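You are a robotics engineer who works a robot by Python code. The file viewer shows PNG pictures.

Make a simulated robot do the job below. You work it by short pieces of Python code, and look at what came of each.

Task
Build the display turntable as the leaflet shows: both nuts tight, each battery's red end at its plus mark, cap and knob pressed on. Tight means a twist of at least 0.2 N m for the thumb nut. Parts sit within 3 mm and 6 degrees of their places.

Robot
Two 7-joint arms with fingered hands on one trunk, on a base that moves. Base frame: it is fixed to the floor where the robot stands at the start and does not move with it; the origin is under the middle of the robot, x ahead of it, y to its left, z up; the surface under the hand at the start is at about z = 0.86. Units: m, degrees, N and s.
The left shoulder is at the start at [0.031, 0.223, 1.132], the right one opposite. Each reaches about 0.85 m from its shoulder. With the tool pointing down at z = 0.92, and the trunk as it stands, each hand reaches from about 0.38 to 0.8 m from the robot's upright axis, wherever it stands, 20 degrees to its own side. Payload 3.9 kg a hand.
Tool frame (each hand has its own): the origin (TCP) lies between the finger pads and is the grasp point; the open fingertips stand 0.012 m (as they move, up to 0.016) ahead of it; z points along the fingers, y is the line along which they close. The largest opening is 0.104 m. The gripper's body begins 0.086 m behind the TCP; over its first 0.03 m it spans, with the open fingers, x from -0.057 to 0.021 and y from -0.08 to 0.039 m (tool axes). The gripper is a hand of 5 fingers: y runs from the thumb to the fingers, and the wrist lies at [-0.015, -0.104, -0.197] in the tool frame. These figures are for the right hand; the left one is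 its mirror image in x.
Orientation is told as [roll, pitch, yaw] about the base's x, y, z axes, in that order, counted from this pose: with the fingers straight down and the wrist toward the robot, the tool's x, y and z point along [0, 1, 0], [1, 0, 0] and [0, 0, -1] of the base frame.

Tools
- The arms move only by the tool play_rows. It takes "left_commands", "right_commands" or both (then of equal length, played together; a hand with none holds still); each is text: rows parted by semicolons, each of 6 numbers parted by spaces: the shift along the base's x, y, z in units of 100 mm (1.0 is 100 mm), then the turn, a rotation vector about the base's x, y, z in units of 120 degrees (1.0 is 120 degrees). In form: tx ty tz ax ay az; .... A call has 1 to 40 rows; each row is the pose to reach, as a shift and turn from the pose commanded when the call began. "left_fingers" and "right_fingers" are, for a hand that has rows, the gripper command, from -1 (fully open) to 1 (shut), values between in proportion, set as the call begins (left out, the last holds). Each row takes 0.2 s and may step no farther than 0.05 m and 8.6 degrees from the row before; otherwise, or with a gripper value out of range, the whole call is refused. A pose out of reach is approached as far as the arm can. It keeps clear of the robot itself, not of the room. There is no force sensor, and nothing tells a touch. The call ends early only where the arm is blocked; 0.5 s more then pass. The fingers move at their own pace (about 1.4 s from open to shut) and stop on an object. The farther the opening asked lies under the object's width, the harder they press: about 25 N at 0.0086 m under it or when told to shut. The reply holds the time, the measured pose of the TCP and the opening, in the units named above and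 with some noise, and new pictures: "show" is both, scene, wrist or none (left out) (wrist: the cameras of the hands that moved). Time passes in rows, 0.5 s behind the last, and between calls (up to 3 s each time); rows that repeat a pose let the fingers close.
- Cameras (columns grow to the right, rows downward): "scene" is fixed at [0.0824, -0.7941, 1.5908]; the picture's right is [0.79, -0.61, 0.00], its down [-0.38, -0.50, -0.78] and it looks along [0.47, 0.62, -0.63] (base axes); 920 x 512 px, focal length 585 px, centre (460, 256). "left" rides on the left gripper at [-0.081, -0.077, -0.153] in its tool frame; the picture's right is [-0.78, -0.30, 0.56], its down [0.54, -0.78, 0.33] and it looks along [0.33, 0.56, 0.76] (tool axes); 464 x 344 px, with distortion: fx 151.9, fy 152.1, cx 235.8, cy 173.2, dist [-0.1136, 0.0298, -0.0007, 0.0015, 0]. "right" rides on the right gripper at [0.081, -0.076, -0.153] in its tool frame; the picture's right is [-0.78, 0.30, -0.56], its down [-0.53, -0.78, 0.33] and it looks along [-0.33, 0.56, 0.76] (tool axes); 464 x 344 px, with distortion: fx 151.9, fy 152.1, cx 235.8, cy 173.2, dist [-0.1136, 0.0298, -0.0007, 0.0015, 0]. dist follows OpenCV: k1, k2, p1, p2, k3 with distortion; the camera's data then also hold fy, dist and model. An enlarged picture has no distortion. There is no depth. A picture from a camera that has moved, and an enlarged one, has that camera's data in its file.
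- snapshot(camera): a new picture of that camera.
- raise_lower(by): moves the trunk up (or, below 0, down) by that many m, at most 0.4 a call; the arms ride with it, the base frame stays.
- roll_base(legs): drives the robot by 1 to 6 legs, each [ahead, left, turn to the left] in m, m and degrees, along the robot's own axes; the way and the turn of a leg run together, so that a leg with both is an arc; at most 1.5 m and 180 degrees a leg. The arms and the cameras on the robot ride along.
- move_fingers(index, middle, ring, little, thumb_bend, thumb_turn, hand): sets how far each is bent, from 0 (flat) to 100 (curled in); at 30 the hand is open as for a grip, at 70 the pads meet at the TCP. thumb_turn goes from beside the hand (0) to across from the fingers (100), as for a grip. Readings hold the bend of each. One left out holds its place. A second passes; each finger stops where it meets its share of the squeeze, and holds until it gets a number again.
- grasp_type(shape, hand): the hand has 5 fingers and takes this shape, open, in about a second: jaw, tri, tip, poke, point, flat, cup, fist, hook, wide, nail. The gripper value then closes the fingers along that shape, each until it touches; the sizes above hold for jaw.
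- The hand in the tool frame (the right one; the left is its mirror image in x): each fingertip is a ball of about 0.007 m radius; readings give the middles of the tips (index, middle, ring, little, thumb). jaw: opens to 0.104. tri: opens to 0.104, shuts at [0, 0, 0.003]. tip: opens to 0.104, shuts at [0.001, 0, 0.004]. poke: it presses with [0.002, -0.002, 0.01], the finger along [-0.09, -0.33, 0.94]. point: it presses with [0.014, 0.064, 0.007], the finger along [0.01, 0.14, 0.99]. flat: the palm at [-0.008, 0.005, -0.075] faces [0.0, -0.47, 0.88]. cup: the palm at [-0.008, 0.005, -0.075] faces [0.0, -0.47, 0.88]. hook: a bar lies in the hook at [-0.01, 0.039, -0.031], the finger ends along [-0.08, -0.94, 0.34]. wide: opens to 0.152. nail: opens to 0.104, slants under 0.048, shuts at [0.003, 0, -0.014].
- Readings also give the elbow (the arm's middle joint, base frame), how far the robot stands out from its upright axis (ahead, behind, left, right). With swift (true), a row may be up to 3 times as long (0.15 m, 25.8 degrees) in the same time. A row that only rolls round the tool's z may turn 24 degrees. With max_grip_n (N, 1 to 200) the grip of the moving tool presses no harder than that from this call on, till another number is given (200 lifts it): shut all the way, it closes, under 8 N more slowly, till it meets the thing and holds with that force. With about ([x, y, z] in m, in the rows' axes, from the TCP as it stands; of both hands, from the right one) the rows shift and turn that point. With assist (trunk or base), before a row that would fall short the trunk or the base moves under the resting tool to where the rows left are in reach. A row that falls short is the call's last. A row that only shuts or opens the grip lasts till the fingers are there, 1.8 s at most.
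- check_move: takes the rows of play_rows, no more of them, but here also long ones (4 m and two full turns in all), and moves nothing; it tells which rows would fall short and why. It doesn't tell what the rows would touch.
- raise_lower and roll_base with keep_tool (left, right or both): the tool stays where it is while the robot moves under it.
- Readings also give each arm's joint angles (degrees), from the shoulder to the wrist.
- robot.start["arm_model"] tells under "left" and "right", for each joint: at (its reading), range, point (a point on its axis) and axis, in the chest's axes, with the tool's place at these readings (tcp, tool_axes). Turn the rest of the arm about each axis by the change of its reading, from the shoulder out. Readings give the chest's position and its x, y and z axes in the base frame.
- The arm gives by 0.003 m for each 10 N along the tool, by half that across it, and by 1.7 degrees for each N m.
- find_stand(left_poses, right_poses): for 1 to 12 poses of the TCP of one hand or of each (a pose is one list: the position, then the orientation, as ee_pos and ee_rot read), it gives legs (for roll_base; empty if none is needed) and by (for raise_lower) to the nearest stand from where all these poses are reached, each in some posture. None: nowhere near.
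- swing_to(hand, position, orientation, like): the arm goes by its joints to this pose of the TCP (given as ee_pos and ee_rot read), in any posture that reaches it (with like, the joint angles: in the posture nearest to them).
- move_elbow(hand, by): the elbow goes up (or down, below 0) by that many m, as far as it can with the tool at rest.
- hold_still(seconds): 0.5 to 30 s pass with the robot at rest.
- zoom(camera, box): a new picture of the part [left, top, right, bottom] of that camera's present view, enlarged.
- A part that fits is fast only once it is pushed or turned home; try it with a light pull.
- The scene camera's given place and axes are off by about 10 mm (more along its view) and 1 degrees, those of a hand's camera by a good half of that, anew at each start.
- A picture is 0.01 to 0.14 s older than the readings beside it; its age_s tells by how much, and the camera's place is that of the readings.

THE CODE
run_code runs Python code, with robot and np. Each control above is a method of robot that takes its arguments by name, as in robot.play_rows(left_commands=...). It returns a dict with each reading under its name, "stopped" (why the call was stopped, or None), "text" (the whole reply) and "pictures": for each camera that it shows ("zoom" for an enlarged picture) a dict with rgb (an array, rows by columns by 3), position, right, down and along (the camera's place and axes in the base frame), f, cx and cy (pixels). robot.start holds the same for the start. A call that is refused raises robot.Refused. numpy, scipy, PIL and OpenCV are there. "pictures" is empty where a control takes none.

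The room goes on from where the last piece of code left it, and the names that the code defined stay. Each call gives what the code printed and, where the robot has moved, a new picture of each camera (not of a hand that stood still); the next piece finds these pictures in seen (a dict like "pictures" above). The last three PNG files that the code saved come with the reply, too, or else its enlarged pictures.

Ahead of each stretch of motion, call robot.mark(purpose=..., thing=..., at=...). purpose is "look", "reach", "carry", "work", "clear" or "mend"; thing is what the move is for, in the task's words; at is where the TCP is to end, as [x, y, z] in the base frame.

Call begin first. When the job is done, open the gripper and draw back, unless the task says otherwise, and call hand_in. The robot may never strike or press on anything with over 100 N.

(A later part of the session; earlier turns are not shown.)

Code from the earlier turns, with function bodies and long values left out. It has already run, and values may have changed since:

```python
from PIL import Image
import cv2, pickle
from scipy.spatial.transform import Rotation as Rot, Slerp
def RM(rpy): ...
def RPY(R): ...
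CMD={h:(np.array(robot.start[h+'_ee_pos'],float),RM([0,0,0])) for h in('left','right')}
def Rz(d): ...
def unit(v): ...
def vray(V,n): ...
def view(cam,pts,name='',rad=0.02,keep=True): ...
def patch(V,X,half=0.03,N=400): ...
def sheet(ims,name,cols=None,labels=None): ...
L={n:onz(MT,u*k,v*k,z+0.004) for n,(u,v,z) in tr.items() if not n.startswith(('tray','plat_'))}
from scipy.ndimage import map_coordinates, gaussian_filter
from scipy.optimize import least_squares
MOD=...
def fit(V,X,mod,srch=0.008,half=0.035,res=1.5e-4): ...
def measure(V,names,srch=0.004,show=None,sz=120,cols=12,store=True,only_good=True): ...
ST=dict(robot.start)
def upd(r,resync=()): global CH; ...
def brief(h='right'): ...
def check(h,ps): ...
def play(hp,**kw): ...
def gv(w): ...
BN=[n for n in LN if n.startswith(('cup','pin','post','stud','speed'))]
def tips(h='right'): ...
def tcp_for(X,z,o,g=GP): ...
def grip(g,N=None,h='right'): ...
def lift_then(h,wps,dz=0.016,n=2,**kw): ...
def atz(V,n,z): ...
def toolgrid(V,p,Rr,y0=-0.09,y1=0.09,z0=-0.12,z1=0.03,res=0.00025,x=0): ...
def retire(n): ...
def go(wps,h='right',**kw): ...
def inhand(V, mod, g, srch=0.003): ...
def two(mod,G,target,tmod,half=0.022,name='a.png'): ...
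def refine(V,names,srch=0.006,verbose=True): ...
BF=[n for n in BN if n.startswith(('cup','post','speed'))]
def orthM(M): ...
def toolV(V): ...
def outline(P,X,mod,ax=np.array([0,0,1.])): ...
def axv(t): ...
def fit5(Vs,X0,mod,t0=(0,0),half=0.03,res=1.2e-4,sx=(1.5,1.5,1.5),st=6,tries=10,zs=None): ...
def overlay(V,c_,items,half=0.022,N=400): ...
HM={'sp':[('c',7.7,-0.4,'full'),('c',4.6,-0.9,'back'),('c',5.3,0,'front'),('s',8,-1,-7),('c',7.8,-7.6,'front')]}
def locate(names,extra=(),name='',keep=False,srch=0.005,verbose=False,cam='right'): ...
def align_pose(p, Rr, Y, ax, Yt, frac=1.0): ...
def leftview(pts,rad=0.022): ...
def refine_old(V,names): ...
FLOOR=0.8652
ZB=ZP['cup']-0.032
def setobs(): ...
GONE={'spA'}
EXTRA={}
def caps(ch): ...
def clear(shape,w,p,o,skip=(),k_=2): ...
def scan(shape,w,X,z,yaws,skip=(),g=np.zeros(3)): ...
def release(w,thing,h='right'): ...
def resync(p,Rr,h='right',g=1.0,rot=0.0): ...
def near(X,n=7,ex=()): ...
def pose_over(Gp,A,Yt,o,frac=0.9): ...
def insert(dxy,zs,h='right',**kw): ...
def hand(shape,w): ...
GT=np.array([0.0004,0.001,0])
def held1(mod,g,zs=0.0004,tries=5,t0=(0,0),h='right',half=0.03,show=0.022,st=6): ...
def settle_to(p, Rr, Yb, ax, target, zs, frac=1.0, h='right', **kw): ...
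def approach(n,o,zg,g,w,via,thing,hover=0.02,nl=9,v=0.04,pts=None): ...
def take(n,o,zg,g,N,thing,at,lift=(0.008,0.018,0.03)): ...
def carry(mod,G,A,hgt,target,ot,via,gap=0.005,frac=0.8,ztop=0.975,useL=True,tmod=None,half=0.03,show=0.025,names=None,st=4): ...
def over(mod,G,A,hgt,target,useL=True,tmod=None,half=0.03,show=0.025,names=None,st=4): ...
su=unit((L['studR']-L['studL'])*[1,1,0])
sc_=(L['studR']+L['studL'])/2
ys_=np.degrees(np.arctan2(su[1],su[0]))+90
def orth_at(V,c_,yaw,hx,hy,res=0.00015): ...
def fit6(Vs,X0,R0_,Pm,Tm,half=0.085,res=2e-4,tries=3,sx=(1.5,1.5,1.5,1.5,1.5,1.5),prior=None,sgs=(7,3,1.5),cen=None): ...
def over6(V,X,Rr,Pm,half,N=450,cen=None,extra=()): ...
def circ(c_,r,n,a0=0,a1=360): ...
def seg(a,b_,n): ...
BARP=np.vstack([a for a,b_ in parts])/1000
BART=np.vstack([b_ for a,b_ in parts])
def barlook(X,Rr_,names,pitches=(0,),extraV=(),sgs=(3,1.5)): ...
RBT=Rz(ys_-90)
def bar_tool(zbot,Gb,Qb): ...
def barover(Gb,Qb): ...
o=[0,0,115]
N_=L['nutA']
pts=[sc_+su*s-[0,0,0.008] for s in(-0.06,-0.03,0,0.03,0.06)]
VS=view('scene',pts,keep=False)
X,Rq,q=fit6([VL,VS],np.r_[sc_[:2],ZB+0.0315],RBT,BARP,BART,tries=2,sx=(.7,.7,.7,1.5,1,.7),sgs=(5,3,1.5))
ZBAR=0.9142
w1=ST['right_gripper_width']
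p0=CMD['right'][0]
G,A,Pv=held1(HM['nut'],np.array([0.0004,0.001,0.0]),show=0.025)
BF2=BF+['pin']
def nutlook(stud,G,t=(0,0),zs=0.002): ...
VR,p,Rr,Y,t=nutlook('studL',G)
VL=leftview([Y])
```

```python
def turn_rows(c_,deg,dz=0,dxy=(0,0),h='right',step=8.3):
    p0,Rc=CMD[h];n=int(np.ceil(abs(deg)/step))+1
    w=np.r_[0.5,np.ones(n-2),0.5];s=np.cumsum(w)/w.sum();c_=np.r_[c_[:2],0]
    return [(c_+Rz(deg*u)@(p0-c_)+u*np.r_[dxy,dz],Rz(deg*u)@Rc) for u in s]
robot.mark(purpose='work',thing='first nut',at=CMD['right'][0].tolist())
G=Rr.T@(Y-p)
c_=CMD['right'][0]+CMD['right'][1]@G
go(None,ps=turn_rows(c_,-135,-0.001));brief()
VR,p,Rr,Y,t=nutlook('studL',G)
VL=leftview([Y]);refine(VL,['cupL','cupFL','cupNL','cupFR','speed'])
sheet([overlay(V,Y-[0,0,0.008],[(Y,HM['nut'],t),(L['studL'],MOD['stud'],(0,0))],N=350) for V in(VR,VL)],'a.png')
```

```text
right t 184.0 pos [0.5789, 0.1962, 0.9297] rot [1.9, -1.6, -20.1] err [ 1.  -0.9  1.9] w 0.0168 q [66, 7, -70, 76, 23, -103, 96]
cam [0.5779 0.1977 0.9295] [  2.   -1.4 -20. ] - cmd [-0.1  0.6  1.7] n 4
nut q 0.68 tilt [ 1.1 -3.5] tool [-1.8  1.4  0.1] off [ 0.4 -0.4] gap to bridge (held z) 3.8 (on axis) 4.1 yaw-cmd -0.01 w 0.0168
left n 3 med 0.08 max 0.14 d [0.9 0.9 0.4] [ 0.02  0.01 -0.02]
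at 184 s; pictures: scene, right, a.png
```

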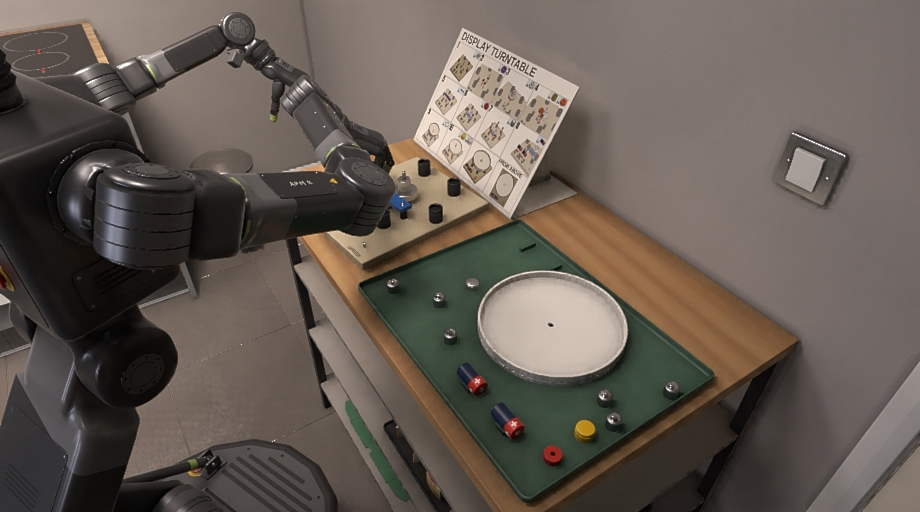

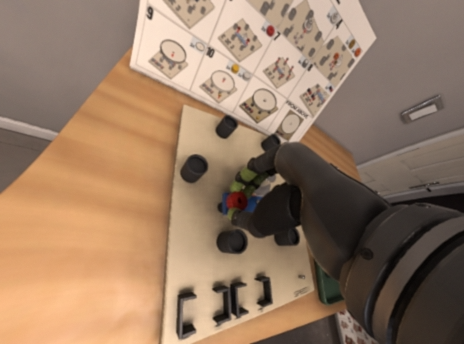

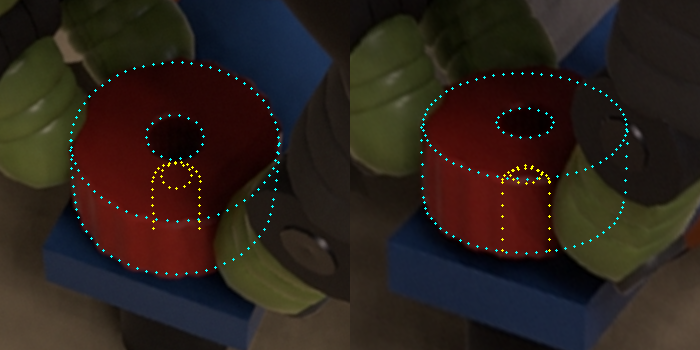

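```python
MOD['nutS']=[('c',12.7,-0.3,'back'),('c',3.5,0,'full'),('c',12.7,-0.5,'front')]
def gap_side(stud,gap0,V=None):
    X=np.r_[L[stud][:2],ZBAR+0.0113+gap0];V=V or leftview([X],0.02)
    f=fit(V,X,MOD['nutS'],0.002,half=0.025,res=1e-4);C,d=vray(V,f['n']);s=((X-C)[:2]@d[:2])/(d[:2]@d[:2]);Z=C+s*d
    return Z[2]-0.0113-ZBAR,f
def yaw_now(): return RPY(CMD['right'][1])[2]
def back_stroke(stud,y1,w=0.044,z=ZBAR+0.012):
    p0,Rc=CMD['right'];y0=yaw_now();p1=tcp_for(L[stud],z,[0,0,y1],GT);n=int(np.ceil(abs(y1-y0)/16))+1
    w_=np.r_[0.5,np.ones(n-2),0.5];s=np.cumsum(w_)/w_.sum();sl=Slerp([0,1],Rot.from_matrix([Rz(-y0)@Rc,RM([0,0,0])]))
    ps=[(p0,Rc)]*2+[(p0+(p1-p0)*u,Rz(y0+(y1-y0)*u)@sl(min(1,u*2)).as_matrix()) for u in s]
    play({'right':ps},right_fingers=gv(w),swift=True)
def fwd_stroke(stud,deg,N=14,dz=0):
    p0,Rc=CMD['right'];ps=[(p0,Rc)]*2+turn_rows(p0+Rc@GT,-deg,dz)
    play({'right':ps},right_fingers=1,max_grip_n=N)
g1,f=gap_side('studL',0.004,VL);print('gap',g1,f['q'])
print(check('right',turn_rows(L['studL'],143)))
back_stroke('studL',123);brief()
VR,p,Rr=locate(BF2,[Y]);print('stud in tool',np.round(Rr.T@(L['studL']-p)*1000,1))
g2,f2=gap_side('studL',0.004,VR);print('gap (right cam, open)',g2,f2['q'])
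sheet([f['vis'],f2['vis']],'a.png')
```

```text
gap 0.00437055330329128 0.4620847191848231
every row is in reach
right t 187.9 pos [0.5797, 0.195, 0.9265] rot [0.2, -0.3, 123.1] err [ 0.6 -0.3  0.3] w 0.0425 q [74, 10, -65, 41, 99, -82, -78]
cam [0.5787 0.195  0.9269] [  0.3  -0.3 123.2] - cmd [-0.4 -0.3  0.7] n 4
stud in tool [-0.1  1.   5.2]
gap (right cam, open) 0.0043452220384777585 0.9137665024835921
at 188 s; pictures: scene, right, a.png
```

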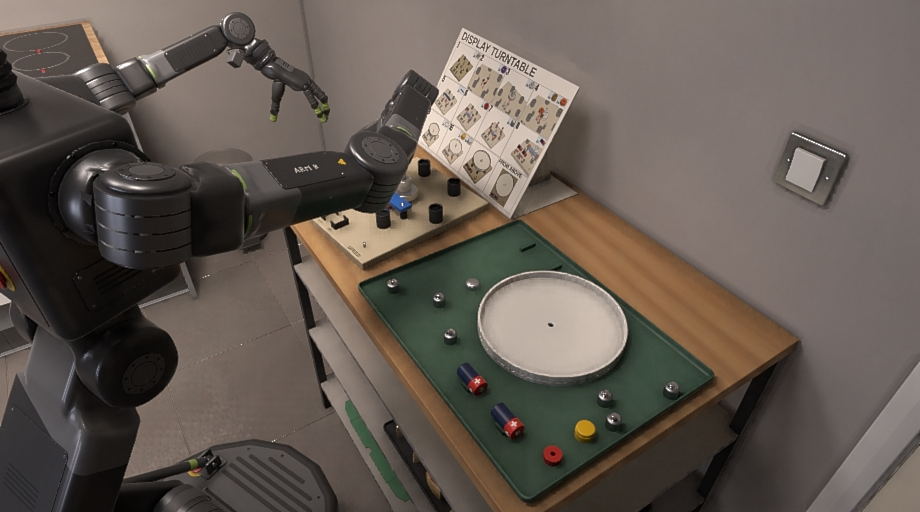

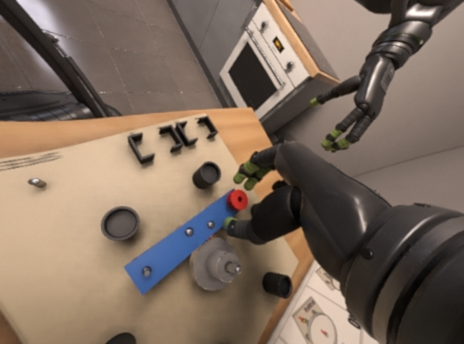

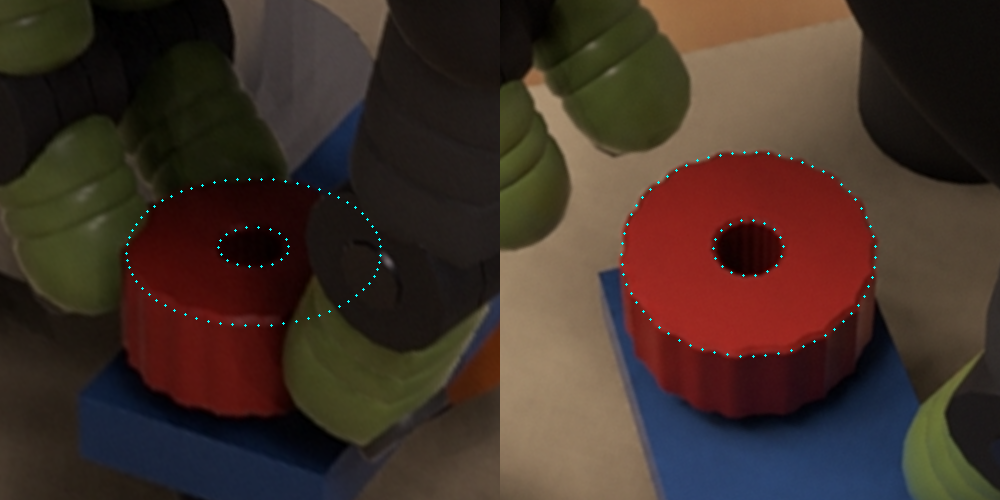

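```python
def stroke_look(stud,g):
    X=np.r_[L[stud][:2],ZBAR+0.0113+g];VR=view('right',[X],keep=False);refine(VR,BF2,verbose=False);p,Rr=toolV(VR)
    g,f=gap_side(stud,g,VR);print('  gap %.2f q %.2f'%(g*1000,f['q']),'yaw-cmd %.2f'%np.degrees(Rot.from_matrix(Rr@CMD['right'][1].T).as_rotvec()[2]),'pos-cmd',np.round((p-CMD['right'][0])*1000,1),'n',len(VR['obs']),'w',ST['right_gripper_width'],'q6',ST['right_joint angles'][5])
    return g,f,VR
g=g2;ims=[]
for i in range(2):
    fwd_stroke('studL',150,dz=-0.0004);_,f,_=stroke_look('studL',g);ims.append(cv2.resize(f['vis'],(300,300)))
    back_stroke('studL',123);g,f,VR=stroke_look('studL',g);ims.append(cv2.resize(f['vis'],(300,300)))
sheet(ims,'a.png')
```

```text
gap 3.93 q 0.58 yaw-cmd 0.00 pos-cmd [-1.5 -2.9 -0.4] n 5 w 0.0079 q6 -106.2
  gap 3.93 q 0.91 yaw-cmd 0.17 pos-cmd [-0.6  0.5  0.2] n 4 w 0.0447 q6 -81.8
  gap 3.28 q 0.68 yaw-cmd -0.19 pos-cmd [0.4 0.5 0.3] n 5 w 0.0179 q6 -105.5
  gap 3.49 q 0.91 yaw-cmd 0.17 pos-cmd [ 0.4 -0.   0.9] n 4 w 0.0439 q6 -80.7
at 208 s; pictures: scene, a.png
```

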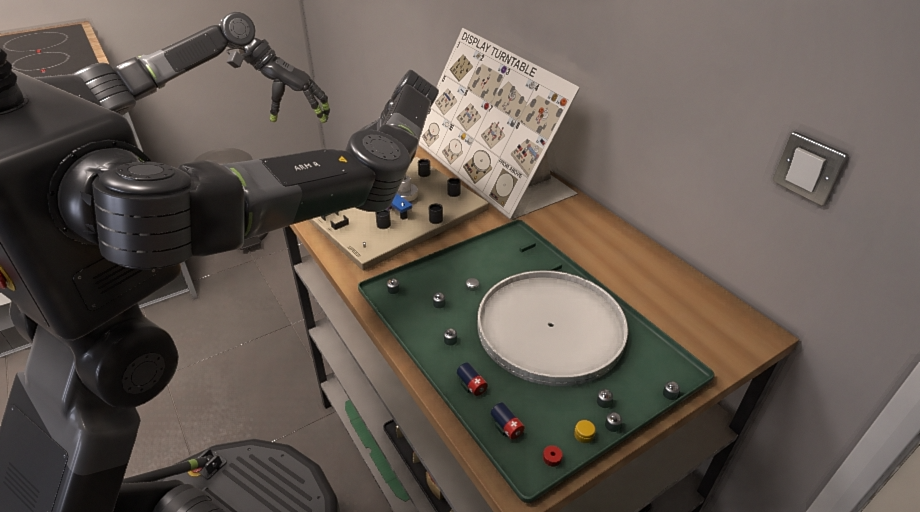

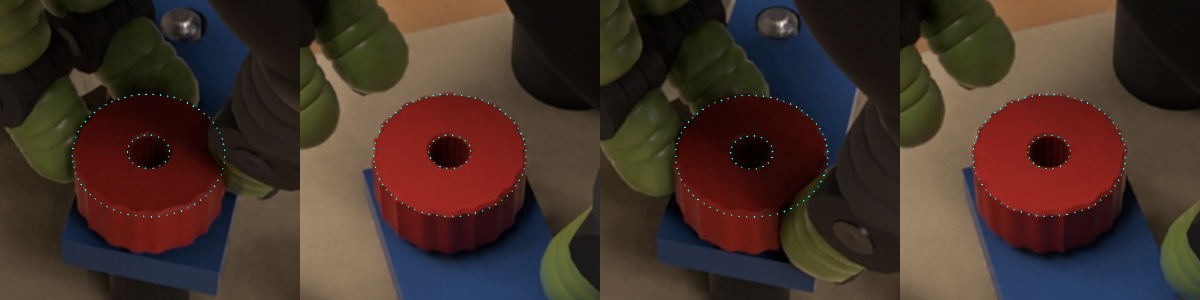

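```python
def fwd_stroke(stud,deg,N=10,dz=0):
    p0,Rc=CMD['right'];ps=[(p0,Rc)]*3+turn_rows(p0+Rc@GT,-deg,dz)
    play({'right':ps},right_fingers=1,max_grip_n=N)
ims=[]
for i in range(6):
    fwd_stroke('studL',153,dz=-0.0004);wf=ST['right_gripper_width'];_,f,_=stroke_look('studL',g-0.0004);ims.append(cv2.resize(f['vis'],(200,200)))
    back_stroke('studL',123,0.041);gn,f,VR=stroke_look('studL',g-0.0004);adv=g-gn;g=gn
    if adv<0.00022 or g<0.0012: break
ims.append(cv2.resize(f['vis'],(200,200)));sheet(ims,'a.png')
```

```text
gap 2.84 q 0.66 yaw-cmd 0.26 pos-cmd [0.  0.7 0.4] n 5 w 0.0181 q6 -106.0
  gap 3.21 q 0.90 yaw-cmd -0.08 pos-cmd [0.4 0.4 0.6] n 4 w 0.04 q6 -80.3
  gap 2.67 q 0.65 yaw-cmd -0.01 pos-cmd [-1.8 -4.1  0. ] n 5 w 0.0134 q6 -105.3
  gap 2.49 q 0.90 yaw-cmd 0.15 pos-cmd [-0.7 -0.2  0.4] n 4 w 0.0415 q6 -79.5
  gap 1.86 q 0.65 yaw-cmd -0.04 pos-cmd [0.9 0.3 0.1] n 4 w 0.0188 q6 -103.9
  gap 2.18 q 0.91 yaw-cmd 0.03 pos-cmd [-0.2 -0.7  0.4] n 4 w 0.0401 q6 -78.7
  gap 1.76 q 0.67 yaw-cmd -0.08 pos-cmd [-2.3 -4.4 -0.3] n 5 w 0.0147 q6 -102.9
  gap 1.73 q 0.91 yaw-cmd 0.29 pos-cmd [-0.2 -0.3  0.1] n 4 w 0.0422 q6 -78.8
  gap 0.97 q 0.69 yaw-cmd 0.38 pos-cmd [0.7 0.4 0.1] n 4 w 0.0191 q6 -101.4
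  gap 1.36 q 0.90 yaw-cmd 0.26 pos-cmd [-0.6 -0.2  0.3] n 4 w 0.0416 q6 -78.2
  gap 0.57 q 0.64 yaw-cmd 0.07 pos-cmd [0.3 0.6 0.2] n 5 w 0.0188 q6 -100.2
  gap 0.94 q 0.91 yaw-cmd -0.05 pos-cmd [-0.8  0.6  0.2] n 4 w 0.0416 q6 -76.9
at 268 s; pictures: scene, a.png
```

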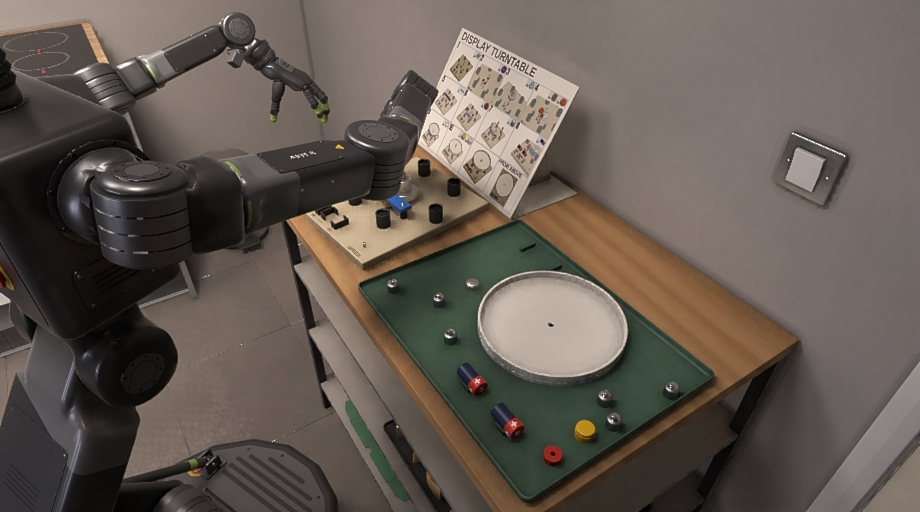

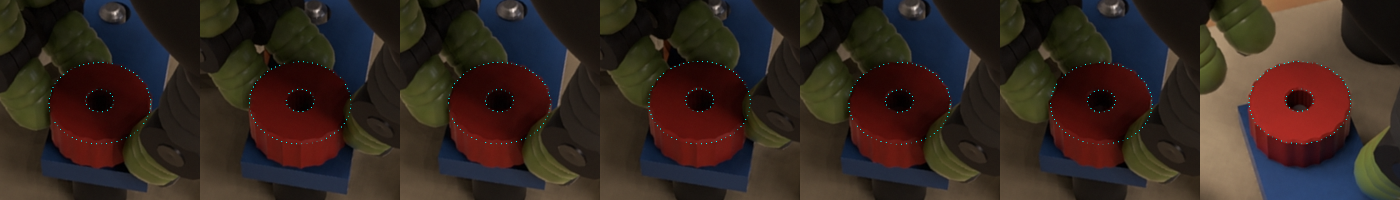

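```python
def lobes(V,stud,g):
    # phase of the knurl (degrees, modulo one lobe) from the top face's outline
    X=np.r_[L[stud][:2],ZBAR+0.0113+g];_,f=gap_side(stud,g,V);X=atz(V,f['n'],X[2]);im=orth_at(V,X,0,0.016,0.016,0.00005).astype(float)
    return im.astype(np.uint8)
I0=lobes(VR,'studL',g)
fwd_stroke('studL',153,dz=-0.0003);_,f,VRf=stroke_look('studL',g-0.0004);print(ST['right_fingertips'])
VL=leftview([np.r_[L['studL'][:2],ZBAR+0.005]]);refine(VL,['cupL','cupFL','cupNL','cupFR','speed','cupNR'])
sheet([f['vis'],patch(VL,np.r_[L['studL'][:2],ZBAR+0.003],0.02,500)],'a.png')
```

```text
gap 0.60 q 0.59 yaw-cmd 0.15 pos-cmd [0.1 2.  0.6] n 5 w 0.0157 q6 -98.1
[[0.0096, 0.0153, 0.0045], [-0.0076, 0.0163, 0.004], [-0.0249, -0.0055, -0.0649], [-0.0369, -0.0043, -0.0713], [0.0011, -0.0169, 0.0032]]
left n 5 med 0.05 max 0.11 d [1.3 1.2 0.5] [ 0.06 -0.02 -0.1 ]
at 274 s; pictures: scene, right, a.png
```

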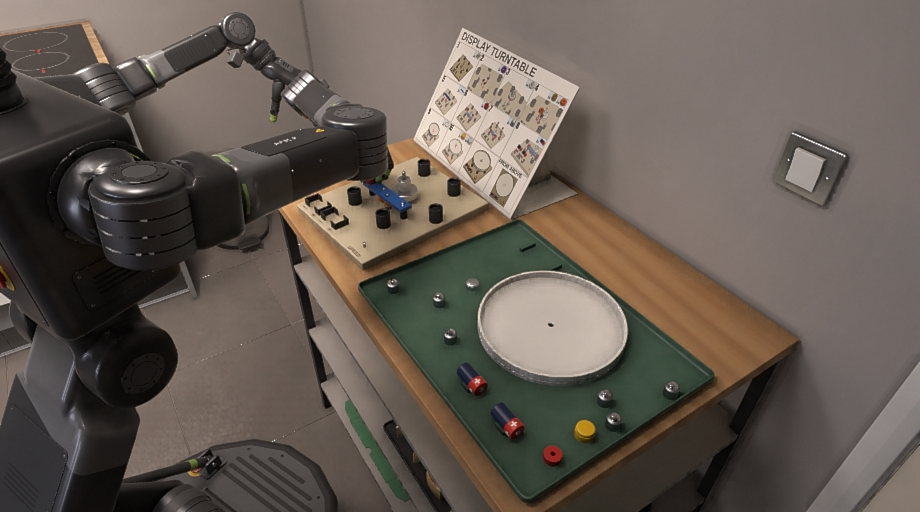

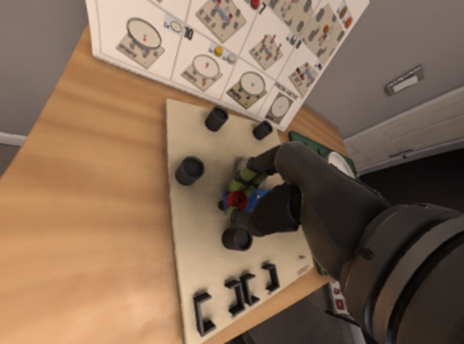

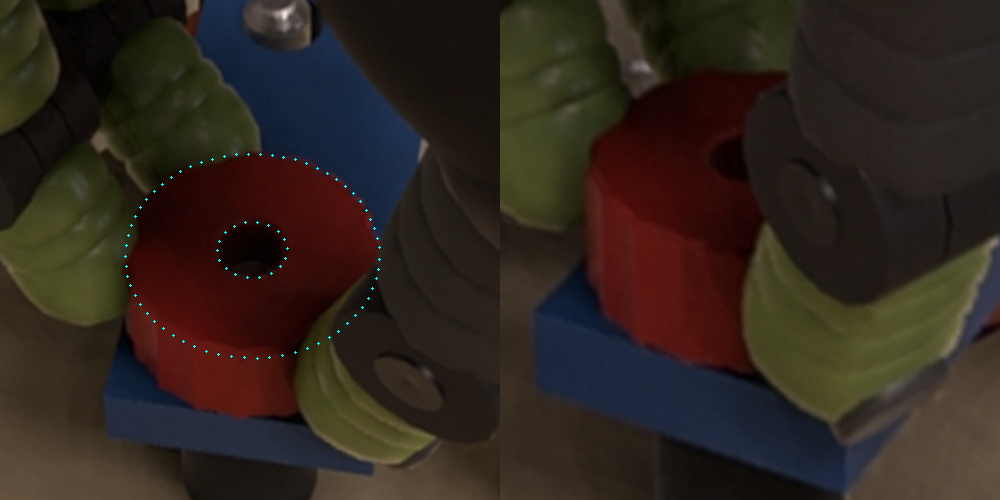

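```python
def knurl(V,stud,g,n=18,spec=False):
    X=np.r_[L[stud][:2],ZBAR+0.0113+g];_,f=gap_side(stud,g,V);X=atz(V,f['n'],X[2]);res=0.00005
    I=orth_at(V,X,0,0.016,0.016,res);im=np.sqrt(gaussian_filter(I.astype(float),(2,2,0)))
    th=np.radians(np.arange(0,360,1.));rs=np.arange(11.2,14.2,0.05)*1e-3
    rr=(0.016-np.outer(np.cos(th),rs))/res;cc=(0.016-np.outer(np.sin(th),rs))/res
    pr=np.stack([map_coordinates(im[...,k_],[rr,cc],order=1) for k_ in range(3)],-1);gr=np.linalg.norm(np.gradient(pr,axis=1),axis=2)
    r=rs[gr.argmax(1)]*1000;w=np.minimum(gr.max(1),0.12)*((pr[:,2,0]>1.35*pr[:,2,1]))
    r=np.clip(r-gaussian_filter(r*w,12,mode='wrap')/np.maximum(gaussian_filter(w,12,mode='wrap'),1e-6),-.4,.4)
    amp=lambda n:(w*r*np.exp(1j*n*th)).sum()/w.sum()*2
    if spec:print({m:round(abs(amp(m)),2) for m in range(12,26)})
    a=amp(n);return np.degrees(np.angle(a))/n%(360/n),abs(a),I
print(knurl(VR,'studL',g,spec=True)[:2],knurl(VRf,'studL',0.0006,spec=True)[:2])
back_stroke('studL',50,0.041,ZBAR+0.0116);g,f,V1_=stroke_look('studL',0.0006);k1=knurl(V1_,'studL',g);print(k1[:2])
sheet([cv2.resize(k1[2],(400,400))],'a.png')
```

```text
{12: np.float64(0.08), 13: np.float64(0.02), 14: np.float64(0.07), 15: np.float64(0.05), 16: np.float64(0.04), 17: np.float64(0.06), 18: np.float64(0.16), 19: np.float64(0.02), 20: np.float64(0.03), 21: np.float64(0.02), 22: np.float64(0.02), 23: np.float64(0.05), 24: np.float64(0.05), 25: np.float64(0.05)}
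{12: np.float64(0.06), 13: np.float64(0.05), 14: np.float64(0.04), 15: np.float64(0.04), 16: np.float64(0.06), 17: np.float64(0.01), 18: np.float64(0.12), 19: np.float64(0.09), 20: np.float64(0.03), 21: np.float64(0.07), 22: np.float64(0.04), 23: np.float64(0.05), 24: np.float64(0.04), 25: np.float64(0.04)}
(np.float64(19.687273565805793), np.float64(0.15988580556648183)) (np.float64(18.703399234248675), np.float64(0.12140257135884873))
  gap 0.72 q 0.84 yaw-cmd 0.34 pos-cmd [-0.8 -0.   0.5] n 3 w 0.0422 q6 -47.7
(np.float64(0.18127471547067253), np.float64(0.09775392558518144))
at 277 s; pictures: scene, right, a.png
```

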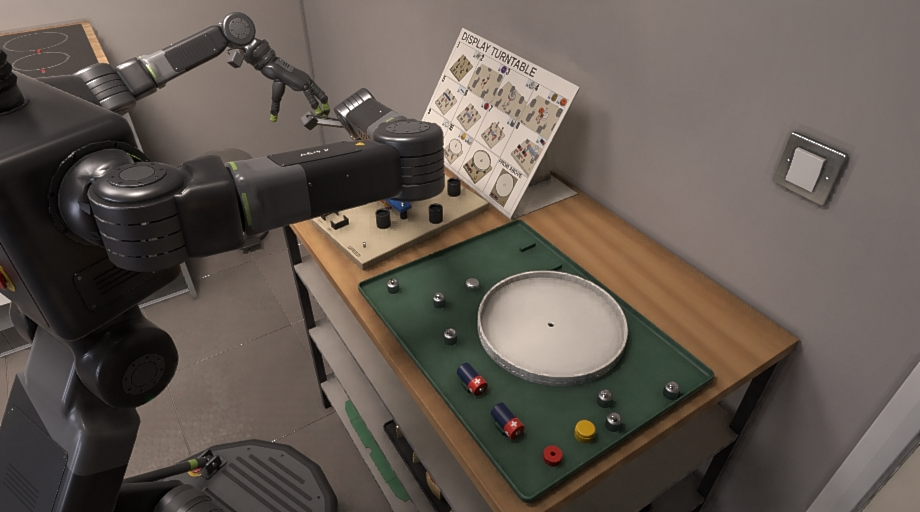

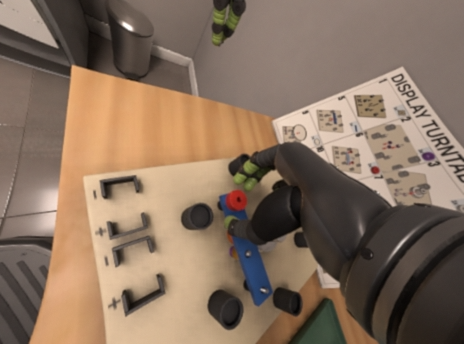

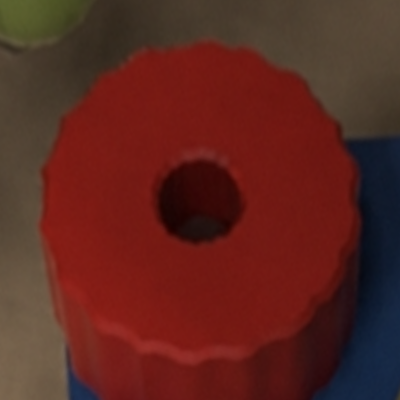

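```python
def yawmeas(stud,g,lab):
    X=np.r_[L[stud][:2],ZBAR+0.0113+g];V=view('right',[X],keep=False);refine(V,BF2+['studR','studL'][:1 if stud=='studL' else 0],verbose=False);p,Rr=toolV(V)
    e=np.degrees(Rot.from_matrix(Rr@CMD['right'][1].T).as_rotvec());k_=knurl(V,stud,g)
    print(lab,'rot-cmd',np.round(e,2),'reading yaw-cmd %.1f'%(ST['right_ee_rot'][2]-yaw_now()),'pos-cmd',np.round((p-CMD['right'][0])*1000,1),'n',len(V['obs']),'knurl %.1f (%.2f)'%k_[:2],'w',ST['right_gripper_width'],ST['right_fingertips'][0],ST['right_fingertips'][4])
    return V,patch(V,X,0.03,300)
grip(1,25);Va_,Pa=yawmeas('studL',g,'gripped')
p0,Rc=CMD['right'];play({'right':turn_rows(p0+Rc@GT,-30,step=5)});Vb_,Pb=yawmeas('studL',g,'twisted')
grip(gv(0.041));Vc_,Pc=yawmeas('studL',g,'released')
VL=leftview([]);refine(VL,['cupL','cupFL','cupNL','cupFR','speed','cupNR'])
sheet([Pa,Pb,Pc],'a.png')
```

```text
gripped rot-cmd [0.02 0.05 0.22] reading yaw-cmd 0.2 pos-cmd [-1.2  1.2  0.2] n 4 knurl 20.0 (0.18) w 0.0185 [0.0089, 0.0136, 0.004] [-0.0003, -0.0173, 0.002]
twisted rot-cmd [ 0.44 -0.05  0.52] reading yaw-cmd 0.4 pos-cmd [-1.5  2.7  0.3] n 4 knurl 19.7 (0.13) w 0.0153 [0.01, 0.0125, 0.0046] [-0.0055, -0.016, 0.0018]
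released rot-cmd [0.29 0.02 0.21] reading yaw-cmd 0.1 pos-cmd [-0.5  1.   0.7] n 4 knurl 18.3 (0.12) w 0.0408 [0.0095, 0.0281, 0.0045] [0.0, -0.0293, 0.0027]
left n 4 med 0.05 max 0.08 d [1.  0.7 0.5] [ 0.02  0.01 -0.06]
at 282 s; pictures: scene, right, a.png
```

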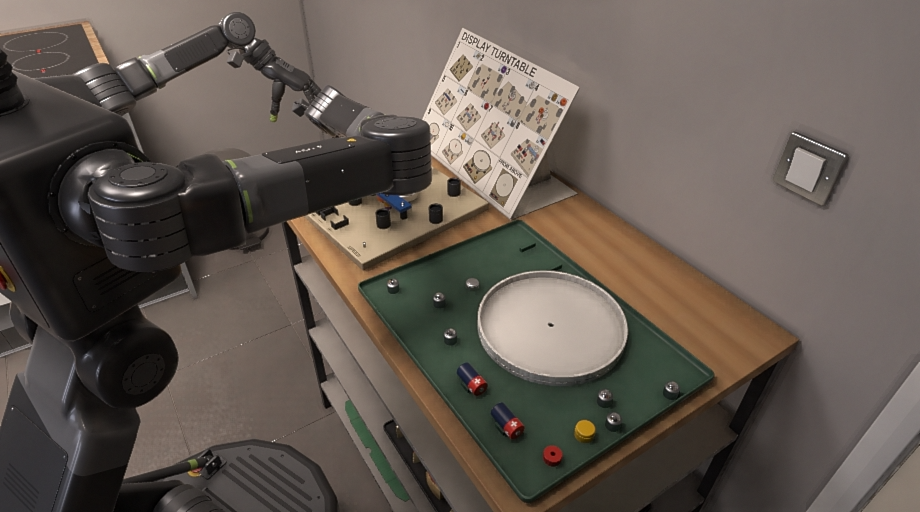

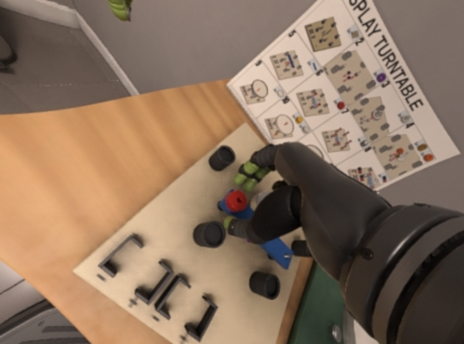

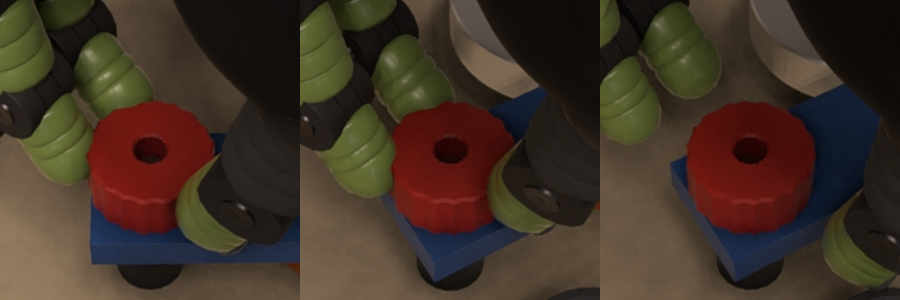

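```python
grip(1,200);Va_,Pa=yawmeas('studL',g,'gripped');Ps=[Pa]
for i in range(2):
    p0,Rc=CMD['right'];play({'right':turn_rows(p0+Rc@GT,-30,step=8)});Vb_,Pb=yawmeas('studL',g,'twisted');Ps.append(Pb)
grip(gv(0.041));Vc_,Pc=yawmeas('studL',g,'released')
VL=leftview([]);refine(VL,['cupL','cupFL','cupNL','cupFR','speed','cupNR'])
sheet(Ps+[Pc],'a.png')
```

```text
gripped rot-cmd [ 0.31 -0.02  0.3 ] reading yaw-cmd 0.2 pos-cmd [-1.2  1.   0.2] n 4 knurl 19.2 (0.11) w 0.0183 [0.0083, 0.0161, 0.0032] [-0.001, -0.0164, 0.0026]
twisted rot-cmd [ 0.2  -0.2   0.16] reading yaw-cmd 0.1 pos-cmd [-0.2  2.6  0.1] n 5 knurl 16.3 (0.11) w 0.0153 [0.0097, 0.0149, 0.0029] [-0.0056, -0.0168, 0.0019]
twisted rot-cmd [-0.44  0.13  0.65] reading yaw-cmd 0.4 pos-cmd [0.3 1.7 0.7] n 4 knurl 2.8 (0.04) w 0.0152 [0.0087, 0.0154, 0.0036] [-0.0019, -0.0163, 0.0034]
released rot-cmd [-0.49  0.07  0.17] reading yaw-cmd 0.1 pos-cmd [0.7 0.9 0.8] n 4 knurl 4.8 (0.11) w 0.0434 [0.008, 0.028, 0.0045] [-0.0001, -0.0276, 0.0033]
left n 5 med 0.04 max 0.11 d [1.1 0.8 0.7] [ 0.07 -0.02 -0.1 ]
at 288 s; pictures: scene, right, a.png
```

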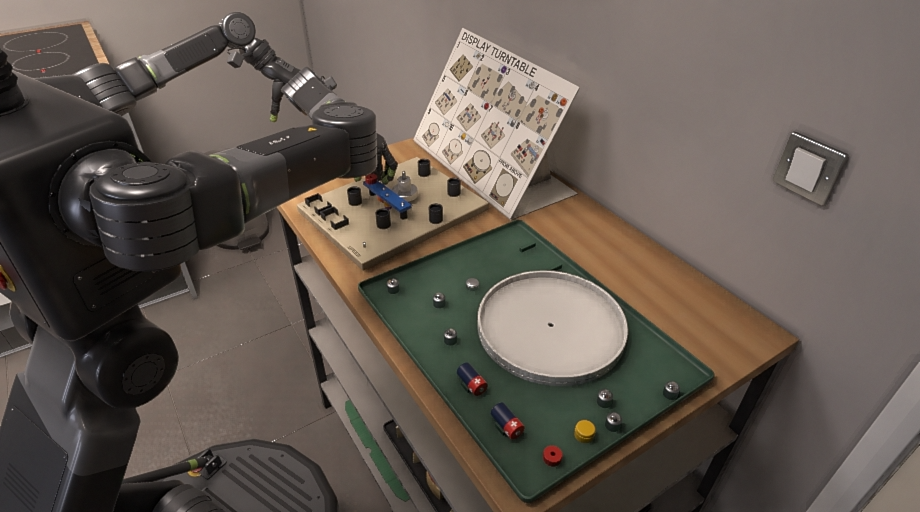

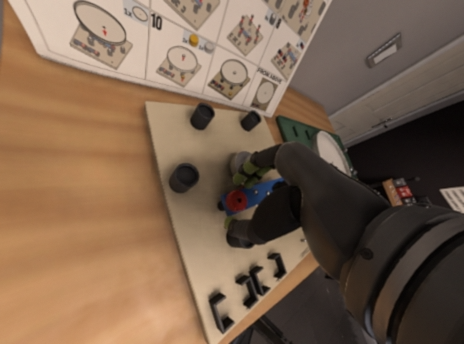

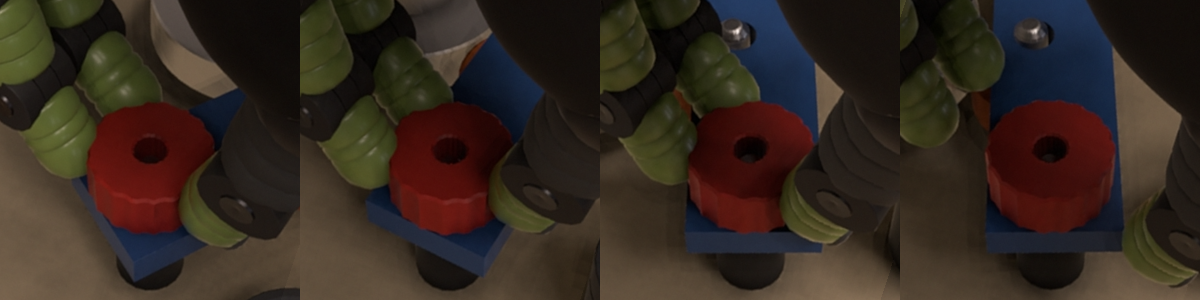

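```python
back_stroke('studL',35,0.041,ZBAR+0.0116)
grip(1,200);Va_,Pa=yawmeas('studL',g,'gripped');Ps=[Pa]
p0,Rc=CMD['right'];play({'right':turn_rows(p0+Rc@GT,-70,step=8)});Vb_,Pb=yawmeas('studL',g,'twisted');Ps.append(Pb)
grip(gv(0.041));Vc_,Pc=yawmeas('studL',g,'released')
sheet(Ps+[Pc],'a.png')
```

```text
gripped rot-cmd [ 0.17 -0.29 -0.13] reading yaw-cmd -0.2 pos-cmd [-0.9  1.   1.2] n 5 knurl 3.5 (0.19) w 0.017 [0.0088, 0.0155, 0.0038] [0.0006, -0.0172, 0.0033]
twisted rot-cmd [-0.49 -0.86 -0.79] reading yaw-cmd -0.3 pos-cmd [10.2  2.5  1. ] n 5 knurl 12.3 (0.21) w 0.0056 [0.0056, 0.0057, 0.0035] [0.0113, 0.0019, -0.0032]
released rot-cmd [-0.3  -0.07 -0.64] reading yaw-cmd -0.0 pos-cmd [ 4.   2.9 -0.1] n 4 knurl 0.2 (0.10) w 0.0418 [0.0095, 0.0259, 0.0044] [0.0002, -0.0293, 0.0036]
at 296 s; pictures: scene, right, a.png
```

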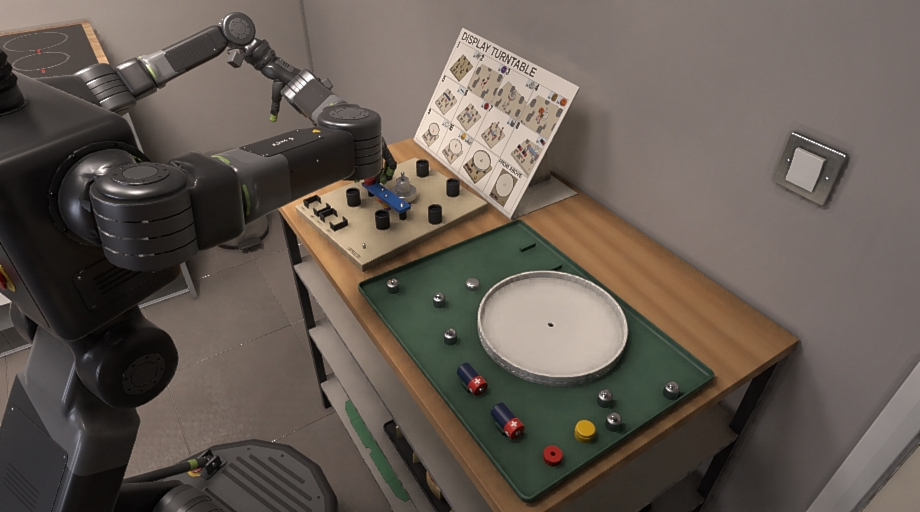

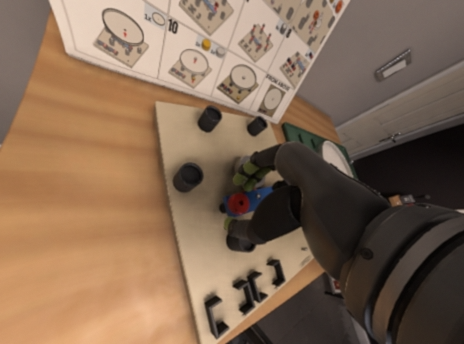

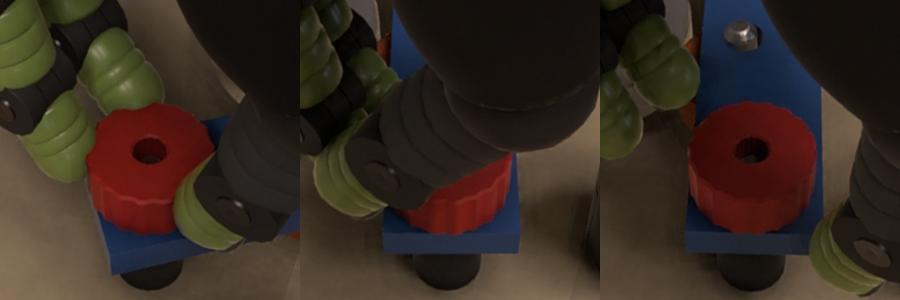

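```python
BOARD=BN+['batH1','batH2']
def board_update(Vs=None,names=None,srch=0.009):
    global sc_,su,ys_,RBT
    names=names or [n for n in BF+['pin'] if n not in GONE and not n.startswith('post')]
    Vs=Vs or [view('scene',[L[n] for n in names],keep=False),leftview([L[n] for n in names])]
    for V in Vs:measure(V,names,srch)
    c0=L['pin'].copy();obs=[(V,n) for V in Vs for n in V['obs']]
    def tf(x,X): return c0+Rz(x[2])@(X-c0)+[x[0]/1000,x[1]/1000,0]
    def res(x): return np.concatenate([np.cross(tf(x,L[n])-vray(V,V['obs'][n])[0],vray(V,V['obs'][n])[1])*1000 for V,n in obs])
    s=least_squares(res,np.zeros(3),loss='soft_l1',f_scale=0.3);e=np.linalg.norm(s.fun.reshape(-1,3),axis=1)
    print('board moved',np.round(s.x,2),{V['cam']:(len(V['obs']),round(float(np.median([x for x,(W,n) in zip(e,obs) if W is V] or [0])),2)) for V in Vs})
    for n in BOARD:L[n]=tf(s.x,L[n])
    for k_ in EXTRA:EXTRA[k_]=[(*tf(s.x,np.array([x,y,0]))[:2],r_,z) for x,y,r_,z in EXTRA[k_]]
    su=unit((L['studR']-L['studL'])*[1,1,0]);sc_=(L['studR']+L['studL'])/2;ys_=np.degrees(np.arctan2(su[1],su[0]))+90;RBT=Rz(ys_-90);setobs()
VLP=VL
EXTRA['nutL']=[(*L['studL'][:2],.013,ZBAR+0.012)]
N_=L['nutB'];scan('tri',0.038,N_,FLOOR+0.011,[-30,0,30,60,75],['nutB'],GT)
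o=[0,0,45];p0=CMD['right'][0]
robot.mark(purpose='reach',thing='second nut',at=[*N_[:2],FLOOR+0.011])
V=approach('nutB',o,FLOOR+0.011,GT,0.038,[(p0+[0,0,0.06],[0,0,-30]),([0.55,-0.2,0.985],[0,0,20])],'second nut',hover=0.02,nl=6)
board_update()
VL=leftview([np.r_[L['studL'][:2],ZBAR+0.005]]);VS=view('scene',[L['studL']],keep=False)
print(gap_side('studL',0.0006,VL)[0],gap_side('studL',0.0006,VS)[0])
sheet([patch(V,np.r_[L['studL'][:2],ZBAR+0.003],0.025,400) for V in(VL,VS)],'a.png')
```

```text
-30 [(2.7, 'rim'), (11.3, 'knob')] 37.8 | 0 [(11.3, 'knob'), (15.2, 'rim')] 39.7 | 30 [(4.9, 'rim'), (11.2, 'knob')] 35.0 | 60 [(-4.6, 'rim'), (21.2, 'knob')] 28.8 | 75 [(-6.0, 'rim'), (25.2, 'knob')] 26.7 | 
cam [ 0.4557 -0.5081  0.8949] [-0.2 -0.4 45.2] - cmd [-0.2 -0.3 -1.3] n 2
nutB in tool [ 0.5  1.2 18.4] seen True w 0.0387 q [102.7, 114.3, -117.4, 77.0, 127.0, -58.7, -77.3]
board moved [-3.11 -0.01  0.7 ] {'scene': (7, 0.81), 'left': (6, 0.64)}
-4.106666406555881e-05 -7.211654811090096e-05
at 302 s; pictures: scene, right, a.png
```

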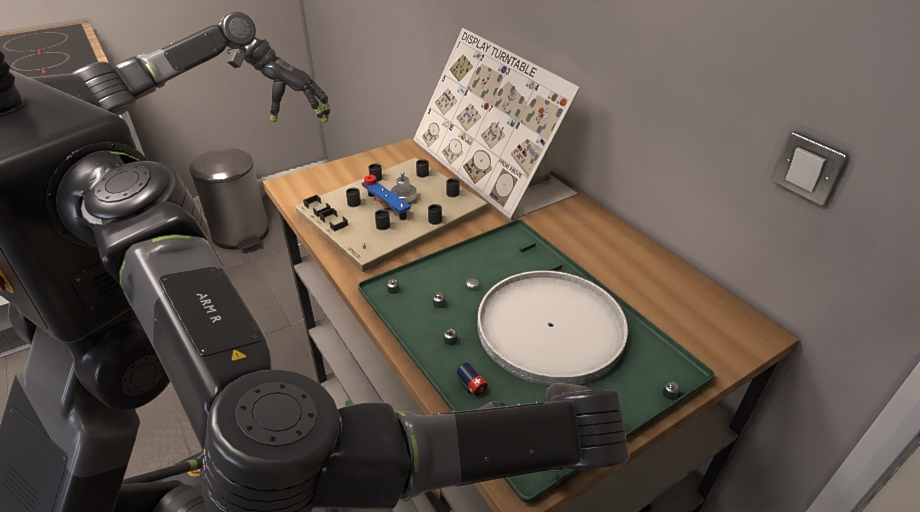

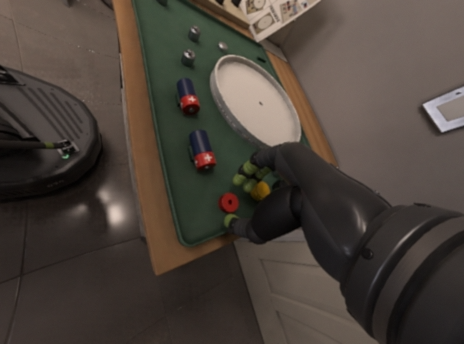

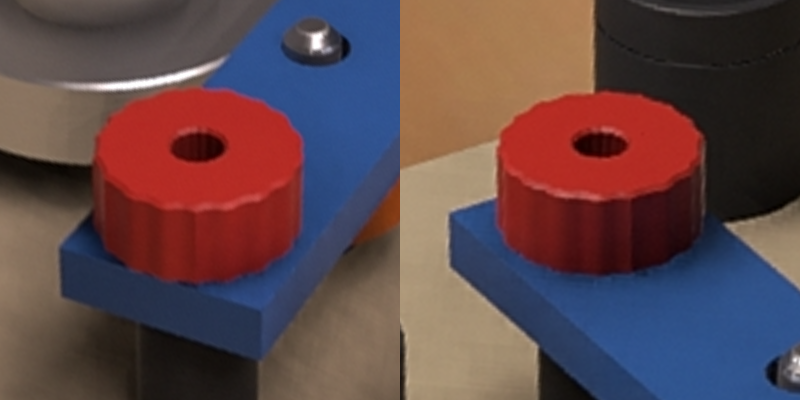

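```python
def board_scene(srch=0.004):
    names=[n for n in BF+['pin'] if n not in GONE and not n.startswith('post')]
    board_update([view('scene',[L[n] for n in names],keep=False)],names,srch)
board_scene();board_scene(0.002)
VL=leftview([]);refine(VL,[n for n in BF2 if not n.startswith('post')]);VLP=VL
o=[0,0,25]
go([(tcp_for(N_,FLOOR+0.021,o,GT),o),(tcp_for(N_,FLOOR+0.0108,o,GT),o)],vend=0.005,blend=0.005)
VR,p,Rr=locate(near(N_,6),[N_]);print(np.round(Rr.T@(N_-p)*1000,1))
grip(1,12);w1=ST['right_gripper_width'];retire('nutB');GONE.add('nutB');setobs()
robot.mark(purpose='carry',thing='second nut',at=[*L['studR'][:2],0.93])
p0=CMD['right'][0];play({'right':[(p0+[0,0,z],RM(o)) for z in(0.008,0.018,0.03)]});print('width',w1,'->',ST['right_gripper_width'])
HM['nut']=[('c',12.8,-0.4,'full'),('c',3.5,0,'full'),('s',12.9,-1,-10),('c',12.8,-11.3,'front')]
G,A,Pv=held1(HM['nut'],np.array([0.0004,0.001,0.0]),show=0.025)
Image.fromarray(Pv['rgb']).save('b.png')
assert ST['right_gripper_width']>0.01
p,Rr,Y,t=carry(HM['nut'],G,A,0.0113,L['studR'],[0,0,135],[(np.r_[p0[:2]+[0.015,0.03],0.96],[0,0,32]),([0.55,-0.15,0.975],[0,0,95])],useL=False,tmod=MOD['stud'],frac=0.4,names=BF2)
```

```text
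board moved [-0.58 -1.32 -0.03] {'scene': (8, 0.08)}
board moved [0.03 0.12 0.01] {'scene': (8, 0.1)}
left n 6 med 0.08 max 0.16 d [ 2.  -1.4 -0.2] [-0.03 -0.05 -0.02]
cam [ 0.4552 -0.5071  0.877 ] [-0.2 -0.3 25.1] - cmd [-0.4  0.6  1. ] n 2
[-0.3  1.1  0.5]
width 0.0204 -> 0.0185
held q 0.76 [-0.4 -0.6  0.2] tilt [1.3 4.5]
right t 311.9 pos [0.5822, 0.0783, 0.9401] rot [1.4, -1.6, 134.8] err [0.8 0.  1.9] w 0.0174 q [85, 27, -95, 52, 130, -83, -95]
cam [0.5811 0.0779 0.9397] [  1.3  -1.4 134.9] - cmd [-0.3 -0.4  1.6] n 5
R  q 0.71 tilt [-2.8  3.2] tool [-0.8 -0.6  0.3] foot-target [-0.1 -0.7  6.5]
at 312 s; pictures: scene, right, b.png, a.png
```

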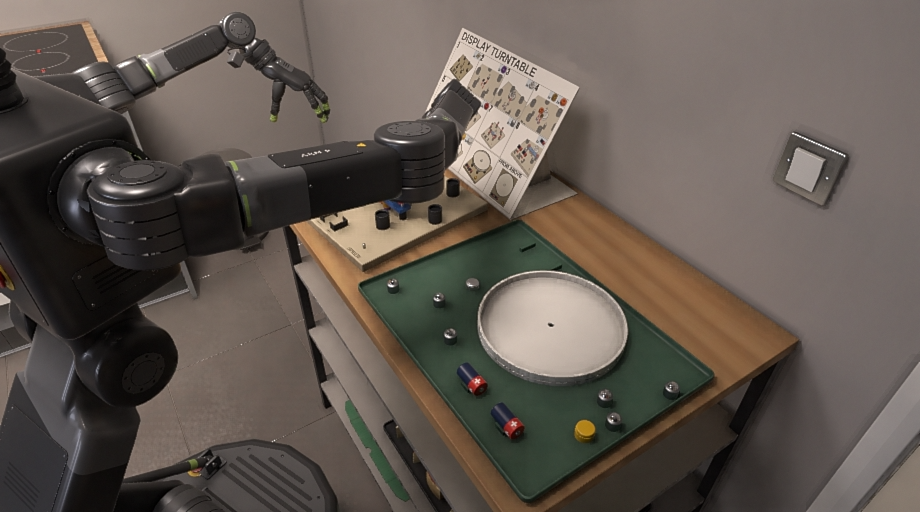

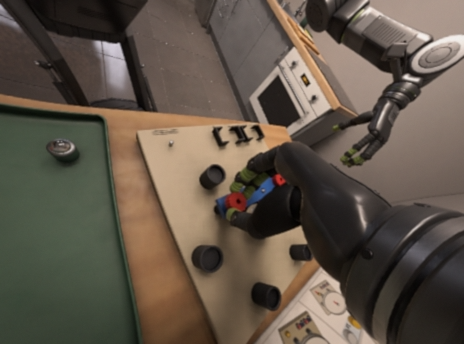

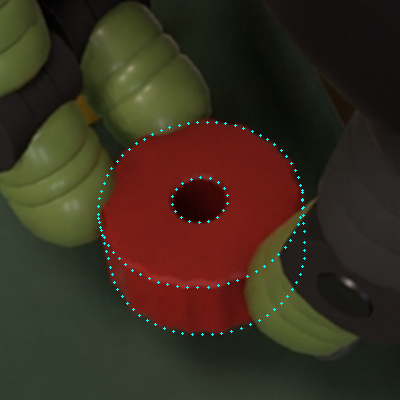

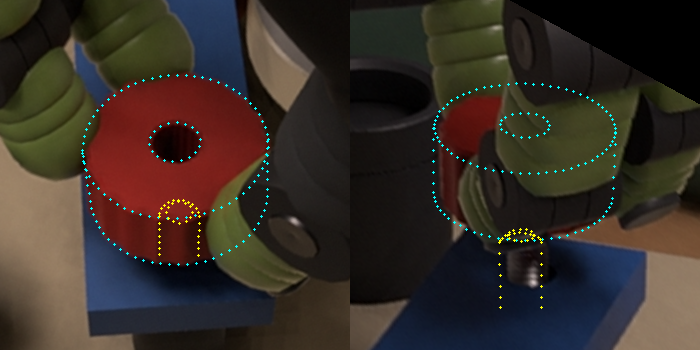

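```python
settle_to(p,Rr,Y-0.0113*axv(t),axv(t),L['studR'],[2,4.5,7,9,11],0.5)
VR,p,Rr,Y,t=nutlook('studR',Rr.T@(Y-p))
gp=Y[2]-0.0113-ZBAR
assert gp<0.0058
robot.mark(purpose='work',thing='second nut',at=CMD['right'][0].tolist())
G=Rr.T@(Y-p)
go(None,ps=turn_rows(CMD['right'][0]+CMD['right'][1]@G,-170,-0.0005));brief()
VR,p,Rr,Y,t=nutlook('studR',G);P0=patch(VR,Y,0.025,300)
print(check('right',turn_rows(L['studR'],172)))
back_stroke('studR',137,0.041);g,f,VR=stroke_look('studR',0.0043)
sheet([P0,cv2.resize(f['vis'],(300,300))],'a.png')
```

```text
cam [0.5819 0.0778 0.9309] [  1.   -3.6 134.9] - cmd [ 0.5 -0.5  2.1] n 4
nut q 0.73 tilt [-2.  1.] tool [-0.7 -0.3  0.5] off [-0. -0.] gap to bridge (held z) 4.9 (on axis) 4.7 yaw-cmd -0.09 w 0.0164
right t 317.9 pos [0.5847, 0.0786, 0.9299] rot [1.4, -3.8, -35.2] err [ 2.  -0.4  1.6] w 0.0171 q [91, 22, -107, 91, 56, -96, 128]
cam [0.5841 0.0799 0.9301] [  1.2  -3.5 -35.2] - cmd [1.3 0.8 1.8] n 7
nut q 0.72 tilt [ 1.1 -4.2] tool [-3.   0.5  0.6] off [ 0.1 -1.1] gap to bridge (held z) 3.9 (on axis) 4.8 yaw-cmd -0.16 w 0.0171
every row is in reach
  gap 4.40 q 0.86 yaw-cmd 0.13 pos-cmd [-0.   0.1  0. ] n 4 w 0.0406 q6 -83.9
at 323 s; pictures: scene, right, a.png
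```

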